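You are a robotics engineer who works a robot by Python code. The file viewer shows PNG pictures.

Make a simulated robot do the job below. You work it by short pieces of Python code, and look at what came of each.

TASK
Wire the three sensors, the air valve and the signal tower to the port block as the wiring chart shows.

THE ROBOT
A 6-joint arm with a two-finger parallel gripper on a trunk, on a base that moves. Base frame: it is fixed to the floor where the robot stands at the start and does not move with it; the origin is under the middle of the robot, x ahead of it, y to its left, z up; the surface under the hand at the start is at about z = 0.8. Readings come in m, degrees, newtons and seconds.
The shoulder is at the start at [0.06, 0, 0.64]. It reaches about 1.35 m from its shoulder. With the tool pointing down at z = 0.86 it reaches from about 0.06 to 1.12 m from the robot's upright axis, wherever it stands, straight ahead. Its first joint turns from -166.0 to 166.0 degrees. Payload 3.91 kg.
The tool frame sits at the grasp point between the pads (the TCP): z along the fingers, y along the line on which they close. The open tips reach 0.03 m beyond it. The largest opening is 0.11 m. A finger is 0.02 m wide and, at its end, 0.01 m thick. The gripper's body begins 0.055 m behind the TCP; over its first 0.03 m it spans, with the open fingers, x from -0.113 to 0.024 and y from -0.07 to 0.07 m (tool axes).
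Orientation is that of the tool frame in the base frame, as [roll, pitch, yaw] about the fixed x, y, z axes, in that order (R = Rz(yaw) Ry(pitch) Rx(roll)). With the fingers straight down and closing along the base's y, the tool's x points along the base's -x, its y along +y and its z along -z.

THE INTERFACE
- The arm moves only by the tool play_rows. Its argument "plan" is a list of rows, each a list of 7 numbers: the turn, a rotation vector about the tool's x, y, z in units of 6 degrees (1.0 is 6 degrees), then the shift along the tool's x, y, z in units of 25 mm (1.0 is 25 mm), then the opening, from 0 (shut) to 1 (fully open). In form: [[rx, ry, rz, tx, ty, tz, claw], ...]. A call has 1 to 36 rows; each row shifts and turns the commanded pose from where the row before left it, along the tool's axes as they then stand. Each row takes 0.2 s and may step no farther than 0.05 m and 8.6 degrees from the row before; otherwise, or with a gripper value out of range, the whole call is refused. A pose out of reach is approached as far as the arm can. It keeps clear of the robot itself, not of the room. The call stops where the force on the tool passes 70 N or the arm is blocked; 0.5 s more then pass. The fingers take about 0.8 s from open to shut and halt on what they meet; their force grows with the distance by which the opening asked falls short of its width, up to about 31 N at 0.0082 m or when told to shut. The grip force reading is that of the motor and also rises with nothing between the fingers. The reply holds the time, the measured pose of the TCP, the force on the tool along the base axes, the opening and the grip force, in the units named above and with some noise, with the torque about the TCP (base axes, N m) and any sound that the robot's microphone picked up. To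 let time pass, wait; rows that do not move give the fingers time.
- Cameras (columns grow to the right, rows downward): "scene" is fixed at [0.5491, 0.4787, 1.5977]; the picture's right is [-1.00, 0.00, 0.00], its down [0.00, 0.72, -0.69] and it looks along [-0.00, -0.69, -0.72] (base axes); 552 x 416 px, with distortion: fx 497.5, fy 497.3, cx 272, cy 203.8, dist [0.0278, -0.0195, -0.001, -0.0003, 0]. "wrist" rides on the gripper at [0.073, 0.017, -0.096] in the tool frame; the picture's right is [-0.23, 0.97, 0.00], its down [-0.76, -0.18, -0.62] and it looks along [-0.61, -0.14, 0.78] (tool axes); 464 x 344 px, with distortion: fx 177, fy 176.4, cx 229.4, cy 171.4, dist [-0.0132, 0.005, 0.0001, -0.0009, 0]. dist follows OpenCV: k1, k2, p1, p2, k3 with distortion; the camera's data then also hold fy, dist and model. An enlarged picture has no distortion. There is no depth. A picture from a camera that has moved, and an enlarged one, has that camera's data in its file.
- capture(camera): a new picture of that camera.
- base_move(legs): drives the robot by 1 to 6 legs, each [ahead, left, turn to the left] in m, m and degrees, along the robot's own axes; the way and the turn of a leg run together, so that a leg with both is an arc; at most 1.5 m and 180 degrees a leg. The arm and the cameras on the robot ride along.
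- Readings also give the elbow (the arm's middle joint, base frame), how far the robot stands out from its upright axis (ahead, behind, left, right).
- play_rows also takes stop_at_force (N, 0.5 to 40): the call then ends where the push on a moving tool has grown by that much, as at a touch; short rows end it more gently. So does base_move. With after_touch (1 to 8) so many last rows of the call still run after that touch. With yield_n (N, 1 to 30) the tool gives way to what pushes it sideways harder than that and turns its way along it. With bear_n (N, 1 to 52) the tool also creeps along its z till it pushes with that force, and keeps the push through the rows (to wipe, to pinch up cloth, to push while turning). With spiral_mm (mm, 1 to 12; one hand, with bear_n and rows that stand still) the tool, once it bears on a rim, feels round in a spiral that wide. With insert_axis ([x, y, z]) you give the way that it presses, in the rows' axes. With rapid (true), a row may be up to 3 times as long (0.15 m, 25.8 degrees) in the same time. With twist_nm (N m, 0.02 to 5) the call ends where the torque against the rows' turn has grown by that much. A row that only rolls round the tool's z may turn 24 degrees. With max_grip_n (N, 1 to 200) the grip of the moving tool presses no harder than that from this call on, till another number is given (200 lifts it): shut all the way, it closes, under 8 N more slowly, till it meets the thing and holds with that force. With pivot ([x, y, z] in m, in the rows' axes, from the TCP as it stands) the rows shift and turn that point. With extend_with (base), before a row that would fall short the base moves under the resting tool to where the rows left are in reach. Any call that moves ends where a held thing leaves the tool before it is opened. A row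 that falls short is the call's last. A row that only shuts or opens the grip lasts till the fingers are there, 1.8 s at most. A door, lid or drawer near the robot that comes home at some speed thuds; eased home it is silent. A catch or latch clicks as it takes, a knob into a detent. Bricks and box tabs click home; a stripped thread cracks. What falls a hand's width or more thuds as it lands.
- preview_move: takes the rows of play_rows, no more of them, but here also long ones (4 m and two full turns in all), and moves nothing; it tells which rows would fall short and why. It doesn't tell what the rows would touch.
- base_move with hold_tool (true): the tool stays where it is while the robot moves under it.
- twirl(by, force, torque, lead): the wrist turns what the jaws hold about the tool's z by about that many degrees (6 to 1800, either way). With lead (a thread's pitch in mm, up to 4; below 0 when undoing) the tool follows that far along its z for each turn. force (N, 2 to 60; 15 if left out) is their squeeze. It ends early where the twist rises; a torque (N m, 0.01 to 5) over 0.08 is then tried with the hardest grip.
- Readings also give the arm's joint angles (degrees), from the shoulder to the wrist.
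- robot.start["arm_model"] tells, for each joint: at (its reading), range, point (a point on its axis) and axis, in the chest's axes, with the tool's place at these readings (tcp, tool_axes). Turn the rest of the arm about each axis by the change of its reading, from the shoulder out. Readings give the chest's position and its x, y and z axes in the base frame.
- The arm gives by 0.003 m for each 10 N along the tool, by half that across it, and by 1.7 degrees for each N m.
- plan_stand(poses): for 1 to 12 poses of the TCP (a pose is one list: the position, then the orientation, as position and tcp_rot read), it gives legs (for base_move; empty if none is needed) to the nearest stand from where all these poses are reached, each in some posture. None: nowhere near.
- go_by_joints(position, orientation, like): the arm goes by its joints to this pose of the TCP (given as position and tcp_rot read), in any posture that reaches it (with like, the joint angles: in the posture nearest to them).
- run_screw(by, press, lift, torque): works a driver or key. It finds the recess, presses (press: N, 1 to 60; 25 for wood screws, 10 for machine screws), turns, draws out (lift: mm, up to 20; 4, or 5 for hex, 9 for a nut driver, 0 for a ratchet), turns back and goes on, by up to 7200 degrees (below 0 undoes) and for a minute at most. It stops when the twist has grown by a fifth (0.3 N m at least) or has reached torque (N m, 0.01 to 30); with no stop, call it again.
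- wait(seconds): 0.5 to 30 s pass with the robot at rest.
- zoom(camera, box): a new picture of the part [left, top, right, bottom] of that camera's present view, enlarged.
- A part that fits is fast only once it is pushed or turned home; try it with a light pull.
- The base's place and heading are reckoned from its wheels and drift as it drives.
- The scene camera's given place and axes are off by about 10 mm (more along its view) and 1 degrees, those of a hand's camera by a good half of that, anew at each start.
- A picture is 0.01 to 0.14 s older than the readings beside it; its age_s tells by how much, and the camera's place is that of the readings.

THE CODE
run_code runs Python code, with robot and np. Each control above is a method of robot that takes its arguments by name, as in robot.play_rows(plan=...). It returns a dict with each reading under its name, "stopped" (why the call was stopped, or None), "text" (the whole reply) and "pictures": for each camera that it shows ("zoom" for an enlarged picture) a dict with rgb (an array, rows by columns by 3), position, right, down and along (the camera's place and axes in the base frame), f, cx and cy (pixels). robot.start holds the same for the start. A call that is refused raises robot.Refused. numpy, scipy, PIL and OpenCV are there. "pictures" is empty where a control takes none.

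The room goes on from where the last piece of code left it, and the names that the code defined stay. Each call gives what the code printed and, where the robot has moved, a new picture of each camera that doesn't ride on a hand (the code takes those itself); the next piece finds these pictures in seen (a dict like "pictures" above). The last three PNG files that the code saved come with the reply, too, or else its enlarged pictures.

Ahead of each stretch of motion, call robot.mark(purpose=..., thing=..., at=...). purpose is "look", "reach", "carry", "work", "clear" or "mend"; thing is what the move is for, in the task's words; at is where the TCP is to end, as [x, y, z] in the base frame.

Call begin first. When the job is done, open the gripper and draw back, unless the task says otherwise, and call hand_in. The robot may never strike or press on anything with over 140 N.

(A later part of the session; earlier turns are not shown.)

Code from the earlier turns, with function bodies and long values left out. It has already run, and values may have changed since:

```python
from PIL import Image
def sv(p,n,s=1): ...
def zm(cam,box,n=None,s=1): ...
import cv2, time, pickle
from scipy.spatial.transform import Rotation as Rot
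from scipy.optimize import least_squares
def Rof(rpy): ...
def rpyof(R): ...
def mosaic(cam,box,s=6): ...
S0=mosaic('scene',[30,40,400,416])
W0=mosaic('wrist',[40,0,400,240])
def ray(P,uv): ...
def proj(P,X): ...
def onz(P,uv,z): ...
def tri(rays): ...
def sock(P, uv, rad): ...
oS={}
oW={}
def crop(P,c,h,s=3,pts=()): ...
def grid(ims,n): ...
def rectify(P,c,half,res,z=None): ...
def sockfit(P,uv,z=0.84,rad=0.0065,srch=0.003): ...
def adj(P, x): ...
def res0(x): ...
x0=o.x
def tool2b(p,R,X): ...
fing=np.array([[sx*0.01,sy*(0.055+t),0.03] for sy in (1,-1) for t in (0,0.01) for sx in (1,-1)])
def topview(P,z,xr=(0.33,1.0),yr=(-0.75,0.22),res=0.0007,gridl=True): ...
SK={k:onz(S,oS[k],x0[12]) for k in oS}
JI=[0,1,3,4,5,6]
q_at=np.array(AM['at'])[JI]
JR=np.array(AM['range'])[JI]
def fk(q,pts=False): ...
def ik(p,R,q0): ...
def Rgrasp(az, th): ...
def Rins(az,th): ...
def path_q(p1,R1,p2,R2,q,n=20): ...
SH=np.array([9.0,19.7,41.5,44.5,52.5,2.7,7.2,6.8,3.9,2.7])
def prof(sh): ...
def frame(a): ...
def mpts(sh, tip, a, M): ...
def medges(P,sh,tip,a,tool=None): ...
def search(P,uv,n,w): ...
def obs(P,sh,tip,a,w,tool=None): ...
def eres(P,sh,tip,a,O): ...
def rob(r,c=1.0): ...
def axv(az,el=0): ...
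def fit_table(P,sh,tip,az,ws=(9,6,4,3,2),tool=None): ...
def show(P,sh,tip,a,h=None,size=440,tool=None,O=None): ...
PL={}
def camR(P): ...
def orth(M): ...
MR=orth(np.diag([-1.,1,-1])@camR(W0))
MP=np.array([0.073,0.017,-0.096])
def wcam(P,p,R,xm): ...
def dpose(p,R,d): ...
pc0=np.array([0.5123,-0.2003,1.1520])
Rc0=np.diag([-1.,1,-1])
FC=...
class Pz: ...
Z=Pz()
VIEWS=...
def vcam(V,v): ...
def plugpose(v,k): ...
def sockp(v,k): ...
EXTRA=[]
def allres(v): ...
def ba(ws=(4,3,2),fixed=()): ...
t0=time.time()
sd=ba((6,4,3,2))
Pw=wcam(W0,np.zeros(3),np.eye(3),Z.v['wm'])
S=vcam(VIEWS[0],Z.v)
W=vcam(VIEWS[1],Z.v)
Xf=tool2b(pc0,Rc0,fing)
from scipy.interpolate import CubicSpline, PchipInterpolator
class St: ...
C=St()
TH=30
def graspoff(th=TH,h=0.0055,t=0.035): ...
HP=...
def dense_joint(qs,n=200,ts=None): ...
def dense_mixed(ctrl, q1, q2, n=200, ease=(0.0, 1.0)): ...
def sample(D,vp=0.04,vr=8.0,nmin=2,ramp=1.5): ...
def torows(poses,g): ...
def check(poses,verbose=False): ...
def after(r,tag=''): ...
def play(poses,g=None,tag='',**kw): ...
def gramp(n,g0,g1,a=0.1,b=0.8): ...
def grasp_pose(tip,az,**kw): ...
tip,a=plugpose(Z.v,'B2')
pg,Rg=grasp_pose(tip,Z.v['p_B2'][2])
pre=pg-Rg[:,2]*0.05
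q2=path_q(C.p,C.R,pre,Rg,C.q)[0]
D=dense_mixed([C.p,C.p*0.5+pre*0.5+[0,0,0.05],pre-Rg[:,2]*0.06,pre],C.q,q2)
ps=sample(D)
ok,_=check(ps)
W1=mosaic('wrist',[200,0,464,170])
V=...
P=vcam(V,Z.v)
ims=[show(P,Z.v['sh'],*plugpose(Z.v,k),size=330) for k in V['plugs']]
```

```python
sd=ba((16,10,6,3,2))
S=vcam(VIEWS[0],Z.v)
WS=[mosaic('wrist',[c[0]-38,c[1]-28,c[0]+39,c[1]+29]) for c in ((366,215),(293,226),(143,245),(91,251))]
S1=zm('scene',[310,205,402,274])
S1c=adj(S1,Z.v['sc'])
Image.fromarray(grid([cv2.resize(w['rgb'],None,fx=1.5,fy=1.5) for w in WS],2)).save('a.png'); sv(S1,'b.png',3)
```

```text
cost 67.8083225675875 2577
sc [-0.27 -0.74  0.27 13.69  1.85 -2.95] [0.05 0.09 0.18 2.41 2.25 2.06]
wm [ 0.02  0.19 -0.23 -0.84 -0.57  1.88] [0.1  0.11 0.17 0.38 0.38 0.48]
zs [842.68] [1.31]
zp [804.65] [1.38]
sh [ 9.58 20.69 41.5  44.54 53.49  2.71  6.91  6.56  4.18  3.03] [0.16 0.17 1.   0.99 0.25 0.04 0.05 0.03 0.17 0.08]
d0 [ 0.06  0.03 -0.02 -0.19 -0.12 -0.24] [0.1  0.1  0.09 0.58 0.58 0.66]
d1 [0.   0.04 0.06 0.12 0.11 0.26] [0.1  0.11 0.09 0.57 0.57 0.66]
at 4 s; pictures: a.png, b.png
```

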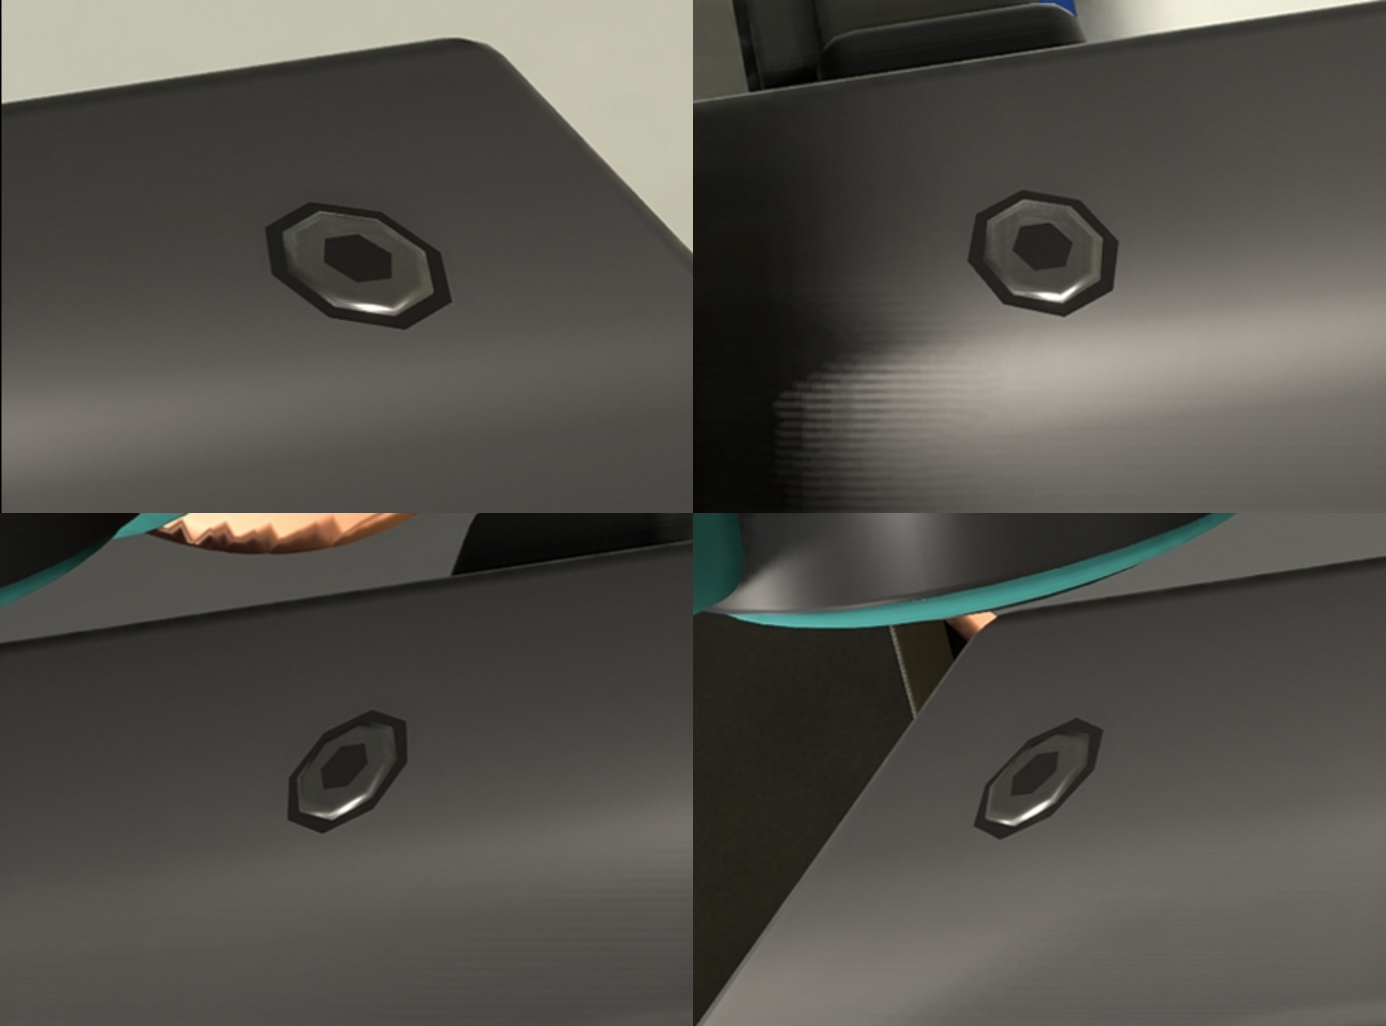

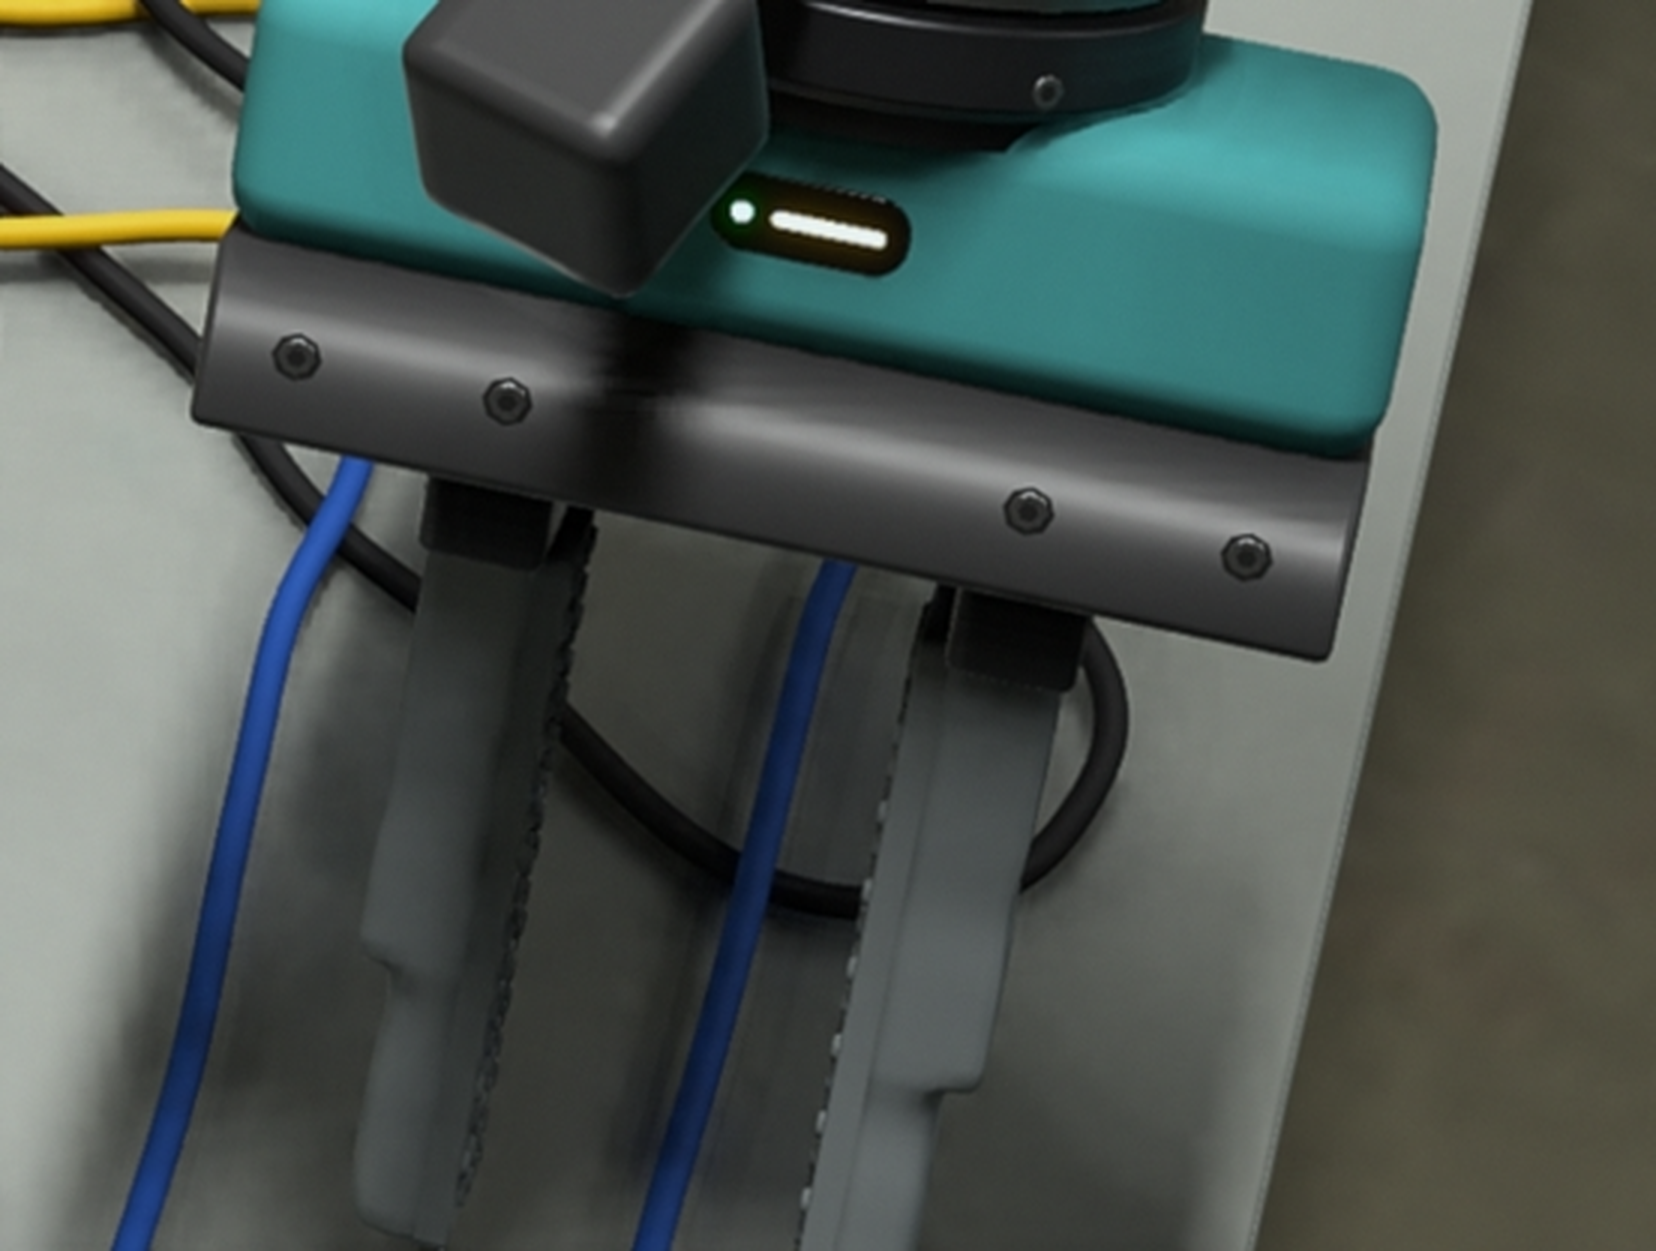

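```python
Z.v['scr']=np.array([24.,30,55,-62])
def screws(v): x,y1,y2,z=v['scr']*1e-3; return np.array([[x,y2,z],[x,y1,z],[x,-y1,z],[x,-y2,z]])
uW=[(np.array(u)+.5)/1.5-.5 for u in ((358,258),(349,246),(344,253),(341,259))]
uS=(np.array([(296,357),(507,401),(1028,511),(1247,557)])+.5)/3-.5
def ex1(v):
    X=screws(v); r=[(proj(wcam(WS[i],np.zeros(3),np.eye(3),v['wm']),X[i])-uW[i])/1.0 for i in range(4)]
    p,R=dpose(VIEWS[2]['p'],VIEWS[2]['R'],v['d1'])
    r.append(((proj(adj(S1,v['sc']),tool2b(p,R,X))-uS)/0.5).ravel()); r.append([(v['scr'][0]-24)/1.0])
    return np.concatenate(r)
o=least_squares(lambda x:ex1({**Z.v,'scr':x}),Z.v['scr']); Z.v['scr']=o.x; print(o.x,o.fun.round(1))
EXTRA.append(ex1); sd=ba((3,2)); print(ex1(Z.v).round(1))
S=vcam(VIEWS[0],Z.v)
for k in Z.v:
    if k[:2] in ('s_','p_'): print(k,Z.v[k].round(1),sd[k].round(1))
Pw=wcam(W0,np.zeros(3),np.eye(3),Z.v['wm']); print([proj(Pw,X)-u for X,u in FC])
Xf=tool2b(pc0,Rc0,fing); Image.fromarray(crop(S0,proj(S,Xf).mean(0),200,2,proj(S,Xf))).save('b.png')
```

```text
[ 22.8622  25.1428  45.8354 -62.2818] [ 1.2  0.6  0.9  0.2  0.4 -1.2  0.4 -0.5  1.4 -0.8  0.7 -0.2 -0.6  0.3 -1.7  0.5 -1.1]
cost 68.73912754894567 2594
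sc [-0.27 -0.76  0.2  13.98  1.08 -3.49] [0.04 0.08 0.11 1.84 2.07 1.93]
wm [-0.    0.15 -0.16 -0.66 -0.43  1.79] [0.05 0.1  0.08 0.35 0.14 0.47]
zs [843.23] [1.23]
zp [805.15] [1.26]
sh [ 9.57 20.67 41.5  44.53 53.44  2.71  6.9   6.55  4.16  3.02] [0.16 0.17 1.   0.99 0.24 0.04 0.05 0.03 0.17 0.08]
d0 [ 0.04  0.05 -0.03 -0.19 -0.13 -0.4 ] [0.06 0.1  0.09 0.55 0.57 0.64]
d1 [0.01 0.05 0.06 0.12 0.13 0.42] [0.1  0.08 0.09 0.55 0.56 0.64]
scr [ 22.91  25.21  45.95 -62.32] [0.36 0.1  0.18 0.47]
[ 0.2 -0.  -0.1  0.1 -0.1 -0.6  0.1  0.4  0.2 -0.6 -0.  -0.1  0.1  0.2 -0.4  0.4 -1.1]
s_photo [846.7  31.2] [1.5 1. ]
s_gate [821.6 -44.8] [1.4 0.9]
s_valve [ 796.5 -120.7] [1.3 0.8]
s_IN1 [ 781.6 -204.4] [1.3 0.8]
s_IN2 [ 768.4 -244.2] [1.2 0.9]
s_IN3 [ 755.2 -284.1] [1.2 0.9]
s_SAFE [ 742. -324.] [1.2 1. ]
s_OUT1 [ 728.8 -364. ] [1.2 1.1]
s_OUT2 [ 715.5 -403.9] [1.2 1.2]
s_OUT3 [ 702.4 -443.9] [1.2 1.3]
s_metal [ 659.8 -534.1] [1.2 1.6]
s_tower [ 631.5 -619.5] [1.2 1.8]
p_Y1 [ 650.1 -310.2   -8. ] [1.  0.9 0.6]
p_Y2 [ 657.6 -255.5   -0.5] [0.9 0.8 0.5]
p_K1 [ 534.  -393.3  -61.9] [0.8 1.1 0.4]
p_K2 [ 575.2 -360.5  -52.7] [0.9 1.  0.5]
p_B1 [509.3 -27.2  71.8] [0.6 0.6 0.2]
p_B2 [456.1 -11.8  73.1] [0.6 0.7 0.2]
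p_K3 [ 601.6 -147.9 -133.1] [0.8 0.6 0.2]
p_K4 [ 560.5 -109.5 -133.1] [0.7 0.6 0.2]
p_B3 [ 508.5   16.7 -161.6] [0.7 0.7 0.2]
p_B4 [ 490.8   69.8 -161.7] [0.7 0.9 0.3]
[array([-1.7803, -1.7977]), array([-1.6652,  2.5885]), array([ 0.4859, -0.6925]), array([1.3738, 2.9485])]
at 4 s; pictures: b.png
```

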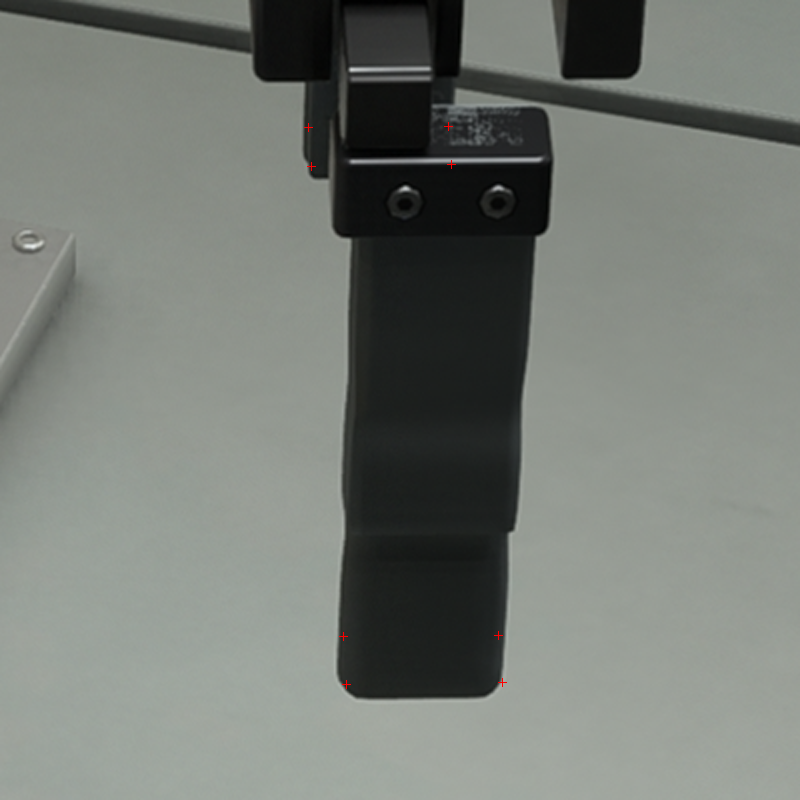

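```python
uf=proj(S,Xf); 
fnear=(uf[0]+uf[1])/2+np.array([-2.5,13.5])/2; ffar=uf[4,1]*0.5+uf[5,1]*0.5+12.5/2
Z.v['tipz']=np.array([30.])
def ex2(v):
    p,R=dpose(pc0,Rc0,v['d0']); tz=v['tipz'][0]*1e-3
    u=proj(adj(S0,v['sc']),tool2b(p,R,[[0,0.055,tz],[0,-0.055,tz]]))
    Pw=wcam(W0,np.zeros(3),np.eye(3),v['wm'])
    return np.concatenate([(u[0]-fnear)/1.2,[(u[1,1]-ffar)/1.5],(v['tipz']-30)/1.5]+[(proj(Pw,np.r_[X[:2],tz])-uu)/3.0 for X,uu in FC0])
FC0=FC; FC=[]; EXTRA.append(ex2); sd=ba((3,2)); print(ex1(Z.v).round(1)); print(ex2(Z.v).round(1))
S=vcam(VIEWS[0],Z.v)
for k in Z.v:
    if k[:2] in ('s_','p_'): print(k,Z.v[k].round(1),sd[k].round(1))
```

```text
cost 71.08593426915552 2597
sc [-0.25 -0.73  0.18 14.03 -1.47 -4.11] [0.04 0.06 0.11 1.51 1.59 1.91]
wm [-0.01  0.17 -0.16 -0.38 -0.49  1.14] [0.04 0.1  0.07 0.32 0.13 1.21]
zs [844.94] [1.38]
zp [807.08] [1.38]
sh [ 9.55 20.6  41.5  44.53 53.25  2.7   6.87  6.52  4.11  3.01] [0.16 0.17 1.   0.99 0.22 0.04 0.04 0.03 0.16 0.08]
d0 [ 0.04  0.02 -0.04 -0.09  0.16 -0.91] [0.06 0.1  0.09 0.54 0.59 0.6 ]
d1 [ 0.03  0.06  0.06  0.02 -0.15  0.93] [0.09 0.08 0.09 0.54 0.59 0.6 ]
scr [ 23.37  25.12  45.79 -63.06] [0.29 0.09 0.15 1.2 ]
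tipz [30.07] [1.19]
[ 0.2  0.  -0.1  0.1 -0.1 -0.5  0.1  0.5  0.2 -0.5 -0.  -0.   0.1  0.3 -0.4  0.4 -0.6]
[ 0.2 -0.6 -0.7  0.  -1.  -0.6 -1.   0.6  1.1 -0.5  1.3  0.6]
s_photo [845.1  30.5] [1.2 1. ]
s_gate [820.1 -45.2] [1.1 0.9]
s_valve [ 795.  -120.8] [1.  0.8]
s_IN1 [ 780.1 -204.1] [1.  0.8]
s_IN2 [ 767.  -243.8] [1.  0.9]
s_IN3 [ 753.8 -283.6] [0.9 0.9]
s_SAFE [ 740.7 -323.3] [1.  0.9]
s_OUT1 [ 727.5 -363.1] [1. 1.]
s_OUT2 [ 714.3 -402.9] [1. 1.]
s_OUT3 [ 701.1 -442.6] [1.  1.1]
s_metal [ 658.7 -532.5] [1.  1.3]
s_tower [ 630.5 -617.5] [1.1 1.5]
p_Y1 [ 649.1 -309.5   -8. ] [0.8 0.9 0.5]
p_Y2 [ 656.6 -255.    -0.5] [0.8 0.8 0.5]
p_K1 [ 533.4 -392.2  -62. ] [0.8 0.9 0.4]
p_K2 [ 574.5 -359.5  -52.7] [0.8 0.9 0.5]
p_B1 [508.9 -27.6  71.8] [0.6 0.7 0.2]
p_B2 [455.9 -12.2  73.1] [0.6 0.7 0.2]
p_K3 [ 600.8 -147.8 -133.1] [0.7 0.7 0.2]
p_K4 [ 559.9 -109.6 -133.1] [0.6 0.6 0.2]
p_B3 [ 508.1   16.1 -161.6] [0.6 0.7 0.2]
p_B4 [ 490.6   69.  -161.7] [0.7 0.8 0.3]
at 4 s; pictures: none, as the robot has not moved
```

```python
def line(p2,R2=None,n=60):
    R2=C.R if R2 is None else R2; rv=Rot.from_matrix(C.R.T@R2).as_rotvec()
    return [(C.p+(p2-C.p)*s,C.R@Rot.from_rotvec(rv*s).as_matrix()) for s in np.linspace(0,1,n)]
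def hold(n=1): return [(C.p.copy(),C.R.copy())]*n
tip,a=plugpose(Z.v,'B2'); pg,Rg=grasp_pose(tip,Z.v['p_B2'][2])
ps=sample(line(pg,Rg),vp=0.015); check(ps)
r=play(ps,tag='down',stop_at_force=5)
if not r['stopped']:
    r=play(hold(),0.0,tag='shut')
def handpic(): return mosaic('wrist',[185,70,262,165])
H=handpic(); sv(H,'a.png',1.5)
tt,aa=graspoff()
def hcam(H): return wcam(H,np.zeros(3),np.eye(3),Z.v['wm'])
Image.fromarray(show(hcam(H),Z.v['sh'],tt,aa,size=700,tool=(np.zeros(3),np.eye(3),0.013))).save('b.png')
def szoom(X,half=46,n=None,s=1.5):
    u=proj(adj({**S0,'f':497.5,'cx':272,'cy':203.8},Z.v['sc']),X); hx,hy=half,half*416/552
    l=float(np.clip(u[0]-hx,0,552-2*hx)); t=float(np.clip(u[1]-hy,0,416-2*hy))
    return adj(zm('scene',[l,t,l+2*hx,t+2*hy],n,s),Z.v['sc'])
Sz=szoom(tip,n='c.png')
```

```text
rows 5 limits ok True max dq [1. 0. 1. 0. 2. 0.] min|q5| 69.0 end q [ 23. -16. 134.  32.  69.  71.] lowest {'finger': 0.8016, 'body': 0.8682, 'copper': 0.8237, 'cam': 0.9293}
down t 6.8 stopped None pos [ 0.4434 -0.0517  0.8329] meas-cmd mm [-0.5  0.1  0.3] deg [-0.05  0.19  0.21] F [0.3, -1.0, 0.3] T [0.03, 0.02, -0.02] w 0.0328 0.0 q [22.8, -16.4, 0.0, 133.6, 31.8, 69.7, 70.8]
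    {"joints allow a turn about the tool's z of": [100.0, -240.0]}
shut t 7.6 stopped None pos [ 0.4434 -0.0515  0.8325] meas-cmd mm [-0.5  0.3 -0.1] deg [-0.1   0.03 -0.19] F [0.3, -0.2, 0.3] T [0.03, 0.03, 0.01] w 0.0126 30.6 q [22.8, -16.6, 0.0, 133.8, 32.0, 69.4, 70.9]
    {'mean force': [0.32, 0.01, 0.17], "joints allow a turn about the tool's z of": [100.0, -240.0]}
at 8 s; pictures: scene, a.png, b.png, c.png
```

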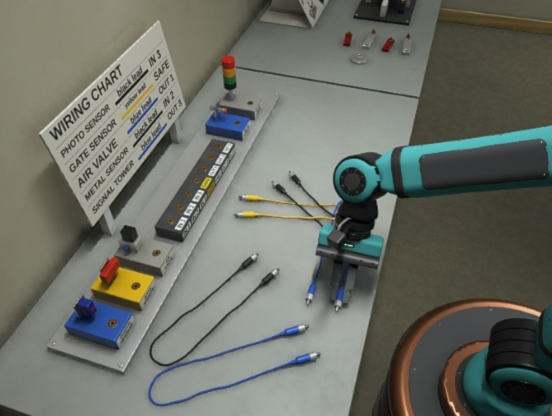

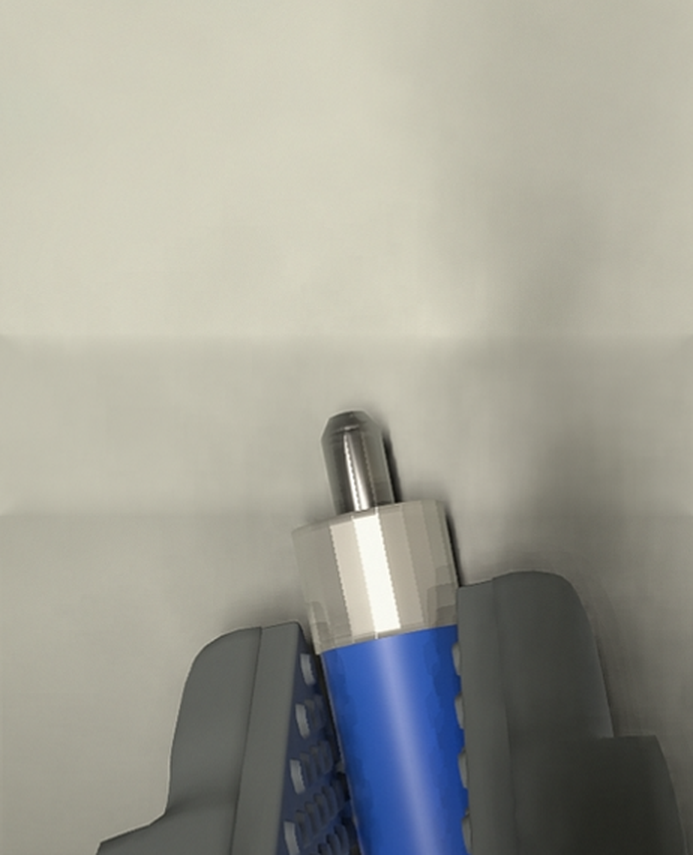

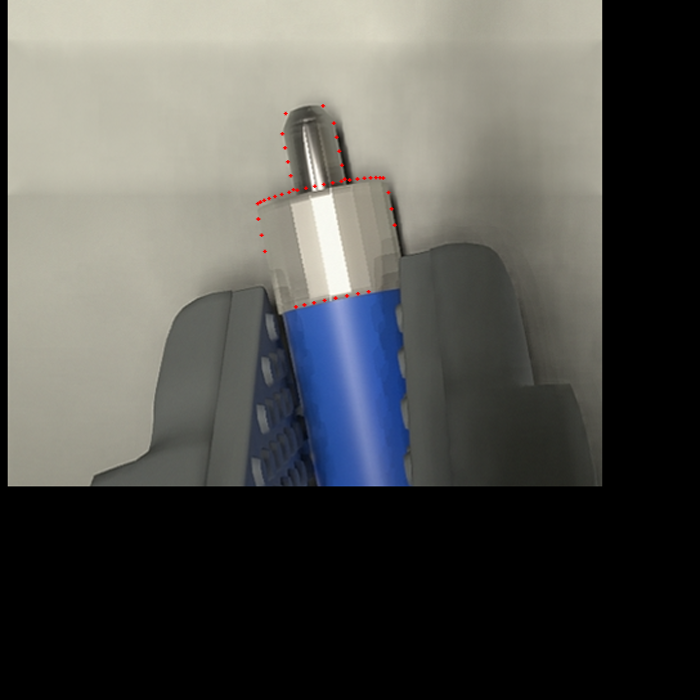

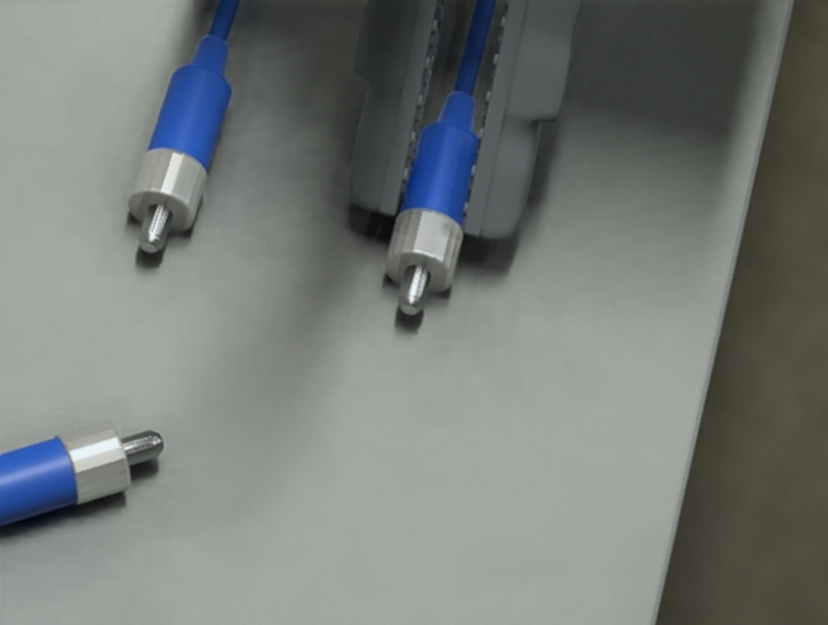

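```python
def ins_pose(k,daz,tt,aa,dz):
    # hand pose that holds the plug upright with its tip dz over the socket
    R=Rins(161.6+daz,TH); v=R@aa; ax=np.cross(v,[0,0,-1.]); 
    R=Rot.from_rotvec(ax/max(np.linalg.norm(ax),1e-9)*np.arcsin(np.linalg.norm(ax))).as_matrix()@R
    return sockp(Z.v,k)+[0,0,dz]-R@tt,R
pI,RI=ins_pose('OUT3',0,tt,aa,0.02); qI=ik(pI,RI,[40,4,116,87,19,-98])[0]; print(qI)
apex=np.array([0.52,0.075,1.01])
qa=ik(apex,C.R,C.q)[0]; Ra=fk(C.q+(qI-C.q)*0.3)[1]; qa=path_q(C.p,C.R,apex,Ra,C.q)[0]
D=dense_mixed([C.p,C.p+[0.003,0.01,0.05],C.p+[0.035,0.12,0.08],apex],C.q,qa,ease=(0.2,1)); ps=sample(D,vp=0.028); ok,_=check(ps)
robot.mark(purpose='carry',thing='blue lead, drawn free of the other leads on its way to port OUT 3',at=pI.tolist())
if ok: r=play(ps,tag='pull')
def overview(n='a.png',box=(130,120,400,400),s=1.6): return zm('scene',list(box),n,s)
overview(box=(170,120,420,350),s=2)
H=mosaic('wrist',[190,100,267,157]); Image.fromarray(show(hcam(H),Z.v['sh'],tt,aa,size=700,tool=(np.zeros(3),np.eye(3),0.013))).save('b.png')
```

```text
[ 40.2002   3.5162 114.9692  80.1243  19.0604 -90.8724]
rows 10 limits ok True max dq [4. 2. 2. 1. 4. 3.] min|q5| 53.0 end q [  1. -23. 122.  31.  53.  62.] lowest {'finger': 0.8102, 'body': 0.8769, 'copper': 0.8324, 'cam': 0.938}
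pull t 10.2 stopped None pos [0.5184 0.0756 1.0094] meas-cmd mm [-1.6  0.6 -0.6] deg [-0.18  0.14 -0.02] F [-1.1, -0.5, -0.9] T [-0.01, 0.01, -0.02] w 0.0126 31.0 q [0.8, -23.4, 0.0, 121.8, 30.4, 52.8, 62.6]
    {"joints allow a turn about the tool's z of": [110.0, -230.0]}
at 11 s; pictures: scene, a.png, b.png
```

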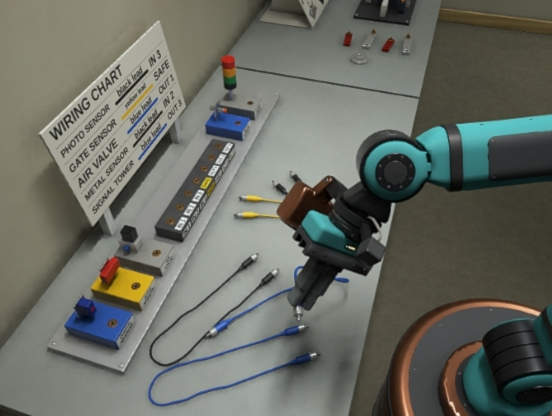

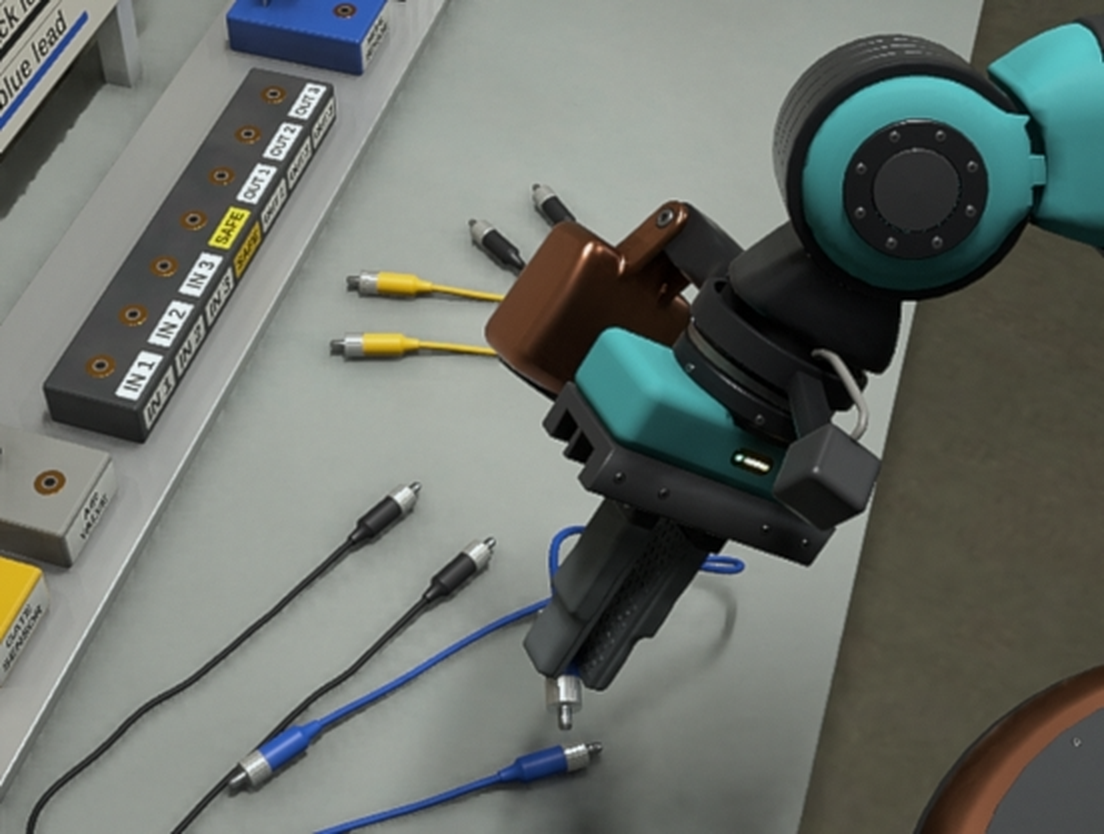

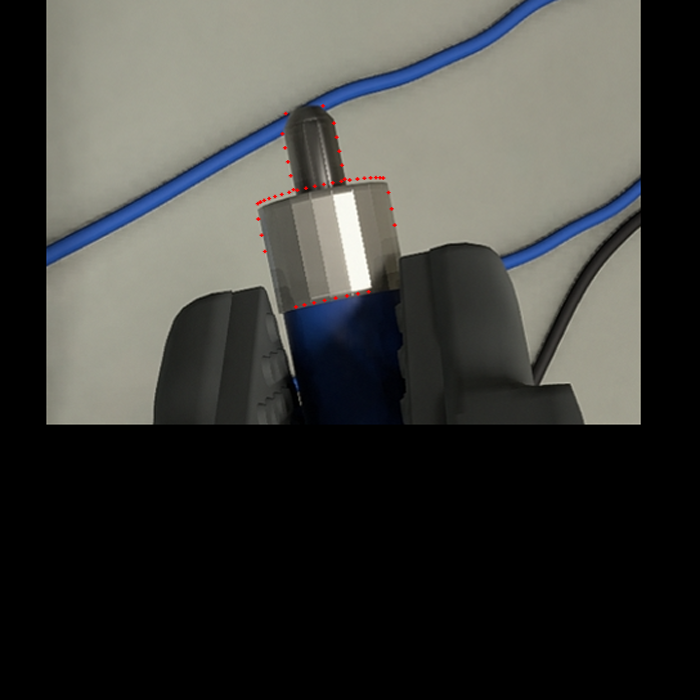

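```python
def fit_hand(H,Sz,tt,aa,ws=(14,9,6,4,3,2),sig=(1.5,2.0),pose=None,verbose=True):
    p,R=pose if pose else (C.p,C.R); sh=Z.v['sh']; Ph=hcam(H); tool0=(np.zeros(3),np.eye(3),0.0135)
    a0,e1,e2=frame(aa); 
    def un(x):
        a=a0+np.radians(x[3])*e1+np.radians(x[4])*e2; a/=np.linalg.norm(a)
        return tt-a0*0.03+x[:3]*1e-3+a*0.03,a
    x=np.zeros(8)
    for w in ws:
        t,a=un(x); Oh=obs(Ph,sh,t,a,w,tool0); Os=obs(Sz,sh,p+R@t+x[5:]*1e-3,R@a,min(w,8),(p,R,0.0135)) if Sz is not None else None
        def f(x):
            t,a=un(x); r=[rob(eres(Ph,sh,t,a,Oh),max(1,w/3))/1.2,x[:3]/np.array([sig[0],0.3,sig[0]]),x[3:5]/sig[1],x[5:]/0.8]
            if Os is not None and len(Os[0]): r.append(rob(eres(Sz,sh,p+R@t+x[5:]*1e-3,R@a,Os),max(1,w/3))/1.5)
            return np.concatenate(r)
        o=least_squares(f,x); x=o.x
    t,a=un(x); J=o.jac; cov=np.linalg.inv(J.T@J)
    if verbose: print('in hand: tip',(t*1e3).round(2),'tilt',np.degrees(np.arctan2(a[2],a[0])).round(2),'side',np.degrees(a[1]).round(2),'x',x.round(2),'sd',np.sqrt(np.diag(cov)).round(2),'n',len(Oh[0]),0 if Os is None else len(Os[0]),'cost',round(o.cost,1))
    ims=[show(Ph,sh,t,a,size=600,tool=tool0)]
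    if Sz is not None: ims.append(show(Sz,sh,p+R@t+x[5:]*1e-3,R@a,size=600,tool=(p,R,0.0135)))
    return t,a,np.hstack(ims),x[5:]*1e-3
Sz=szoom(C.p+C.R@tt)
t1,a1,im,_=fit_hand(H,Sz,tt,aa); print(tt); Image.fromarray(im).save('a.png')
t2,a2,im,_=fit_hand(H,None,tt,aa)
sv(robot.capture(camera='wrist')['pictures']['wrist'],'b.png',2)
zm('scene',[270,240,370,315],'c.png',1.5)
```

```text
in hand: tip [22.07 -0.09 43.95] tilt 30.06 side -0.12 x [-0.97 -0.03  1.19  0.13 -0.02 -0.8  -0.3   0.19] sd [0.26 0.14 0.63 0.43 0.68 0.32 0.48 0.69] n 46 46 cost 7.8
[0.0231 0.     0.0427]
in hand: tip [21.77 -0.12 44.38] tilt 30.94 side -0.11 x [-1.04 -0.06  1.22  0.38 -0.86  0.    0.    0.  ] sd [0.31 0.14 0.76 0.44 0.83 0.8  0.8  0.8 ] n 46 0 cost 2.2
at 11 s; pictures: a.png, b.png, c.png
```

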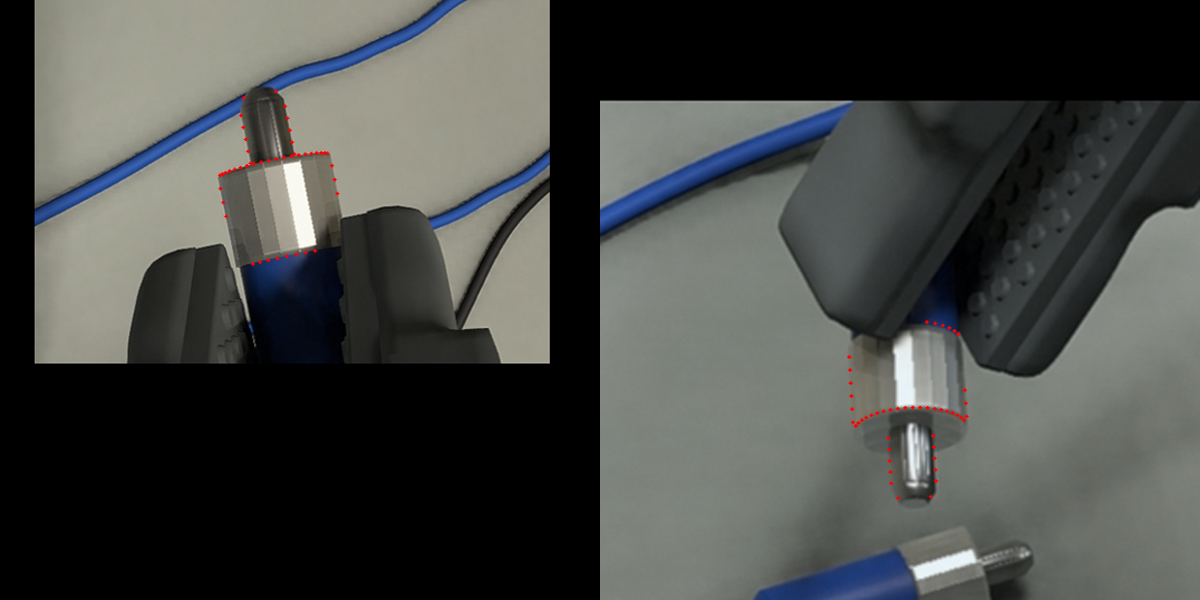

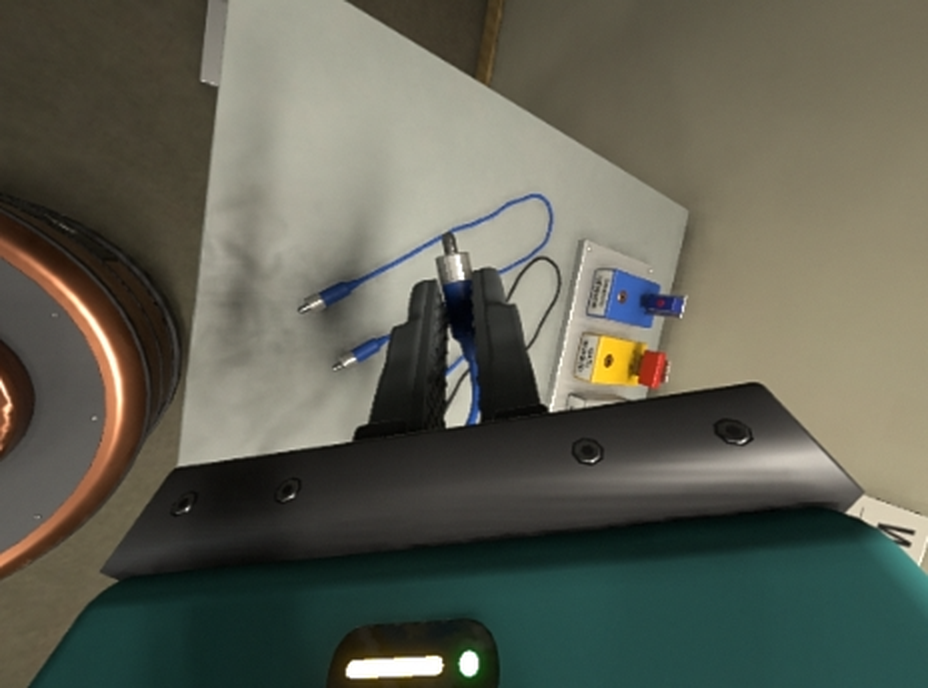

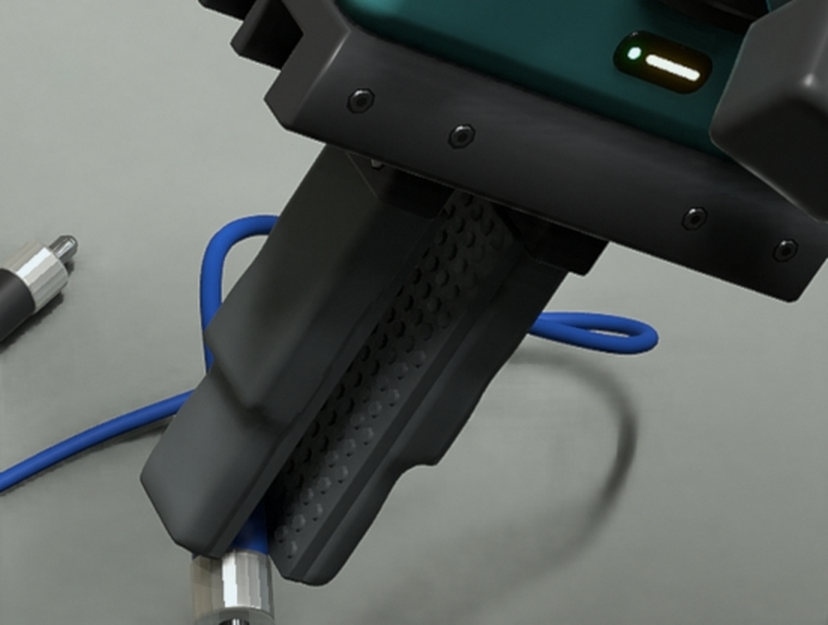

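```python
tt,aa=t1,a1
pI,RI=ins_pose('tower',0,tt,aa,0.015); qI=ik(pI,RI,[55,11,107,78,32,-97])[0]; print(qI)
D=dense_mixed([C.p,C.p+[0.02,-0.2,0.0],np.array([0.57,-0.5,0.97]),pI+[-0.01,0.004,0.07],pI],C.q,qI,ease=(0,0.85)); ps=sample(D,vp=0.036); ok,_=check(ps)
print(robot.preview_move(plan=torows(ps,0.0))['text'])
robot.mark(purpose='carry',thing='blue lead to the signal tower',at=pI.tolist())
if ok: r=play(ps,tag='to tower')
overview(box=(170,60,420,340),s=2)
sv(robot.capture(camera='wrist')['pictures']['wrist'],'b.png',2)
```

```text
[ 55.8236  11.1677 106.0502  76.0003  32.89   -94.3446]
rows 22 limits ok True max dq [5. 3. 1. 3. 5. 9.] min|q5| 33.0 end q [ 56.  11. 106.  76.  33. -94.] lowest {'finger': 0.8773, 'body': 0.9077, 'copper': 0.9891, 'cam': 0.8546}
every row is in reach
to tower t 16.4 stopped None pos [ 0.6034 -0.6086  0.9018] meas-cmd mm [-1.5  0.4  0.7] deg [0.11 0.22 0.06] F [-0.3, 0.2, 1.4] T [-0.01, 0.02, 0.01] w 0.0126 31.2 q [55.9, 10.8, 0.0, 106.1, 75.4, 33.0, -93.7]
    {"joints allow a turn about the tool's z of": [260.0, -80.0]}
at 16 s; pictures: scene, a.png, b.png
```

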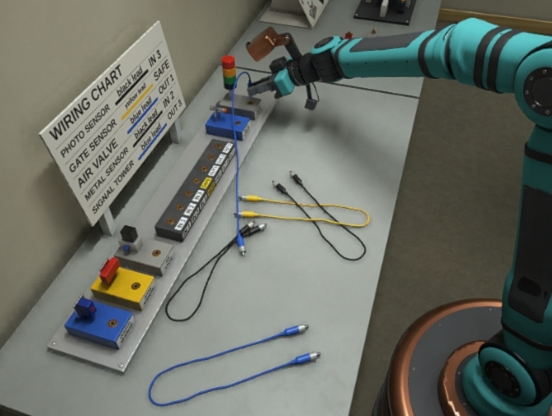

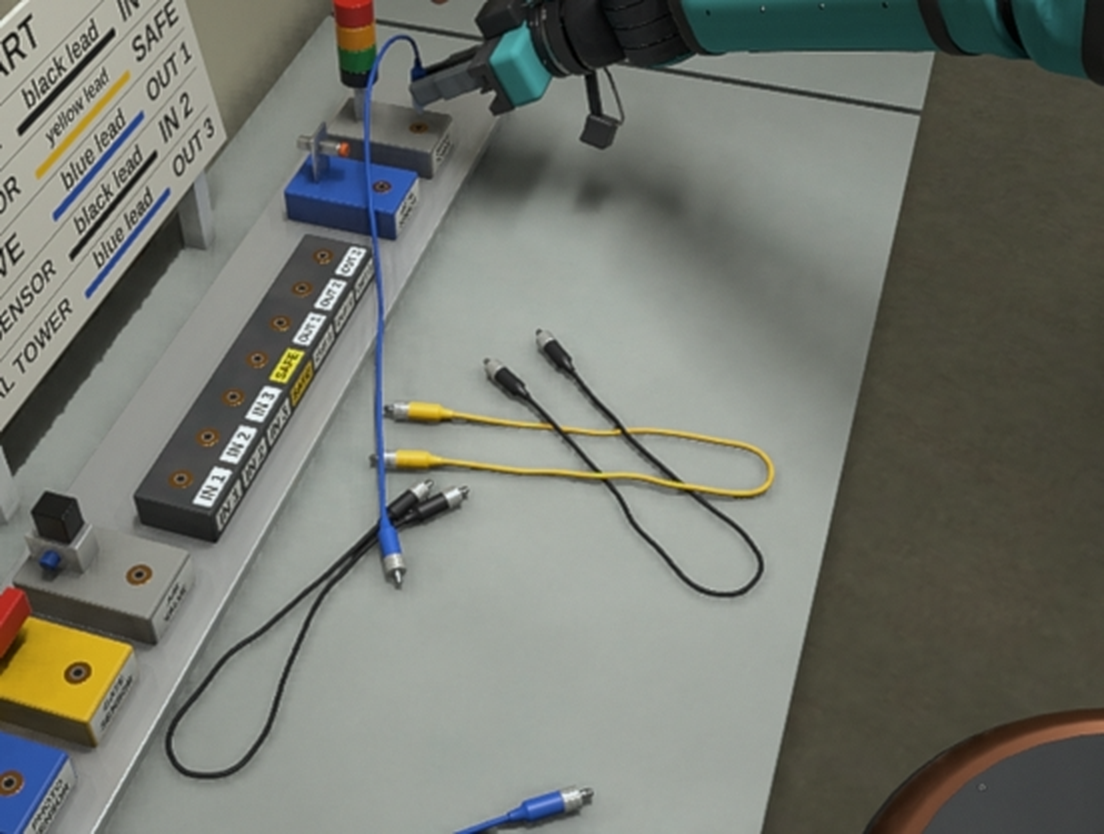

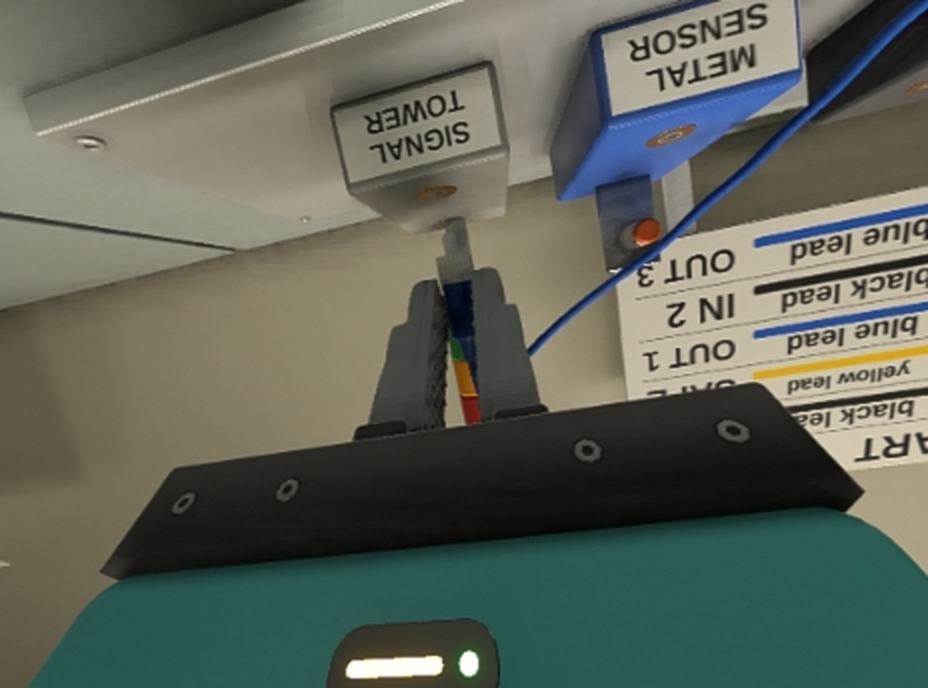

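```python
H=mosaic('wrist',[185,80,262,160]); Sz=szoom(sockp(Z.v,'tower')+[0,0,0.02],n='c.png')
t1,a1,im,ds=fit_hand(H,Sz,tt,aa,sig=(0.7,1.0)); Image.fromarray(im).save('a.png')
Hc=wcam(H,C.p,C.R,Z.v['wm']); u=proj(Hc,sockp(Z.v,'tower')); 
u2,f_,pr=sockfit(Hc,u,z=Z.v['zs'][0]*1e-3,rad=0.0065,srch=0.006); print(u,u2,f_)
Image.fromarray(crop(H,u+[0,100],200,2,[u,u2])).save('b.png')
```

```text
in hand: tip [22.04  0.2  43.71] tilt 30.42 side 0.46 x [ 0.07 -0.01 -0.41 -0.44 -0.51 -1.39 -0.07 -0.04] sd [0.18 0.12 0.41 0.37 0.52 0.48 0.69 0.49] n 46 21 cost 5.2
[206.981  97.293] [200.9982  99.1313] 0.16982950270175934
at 16 s; pictures: c.png, a.png, b.png
```

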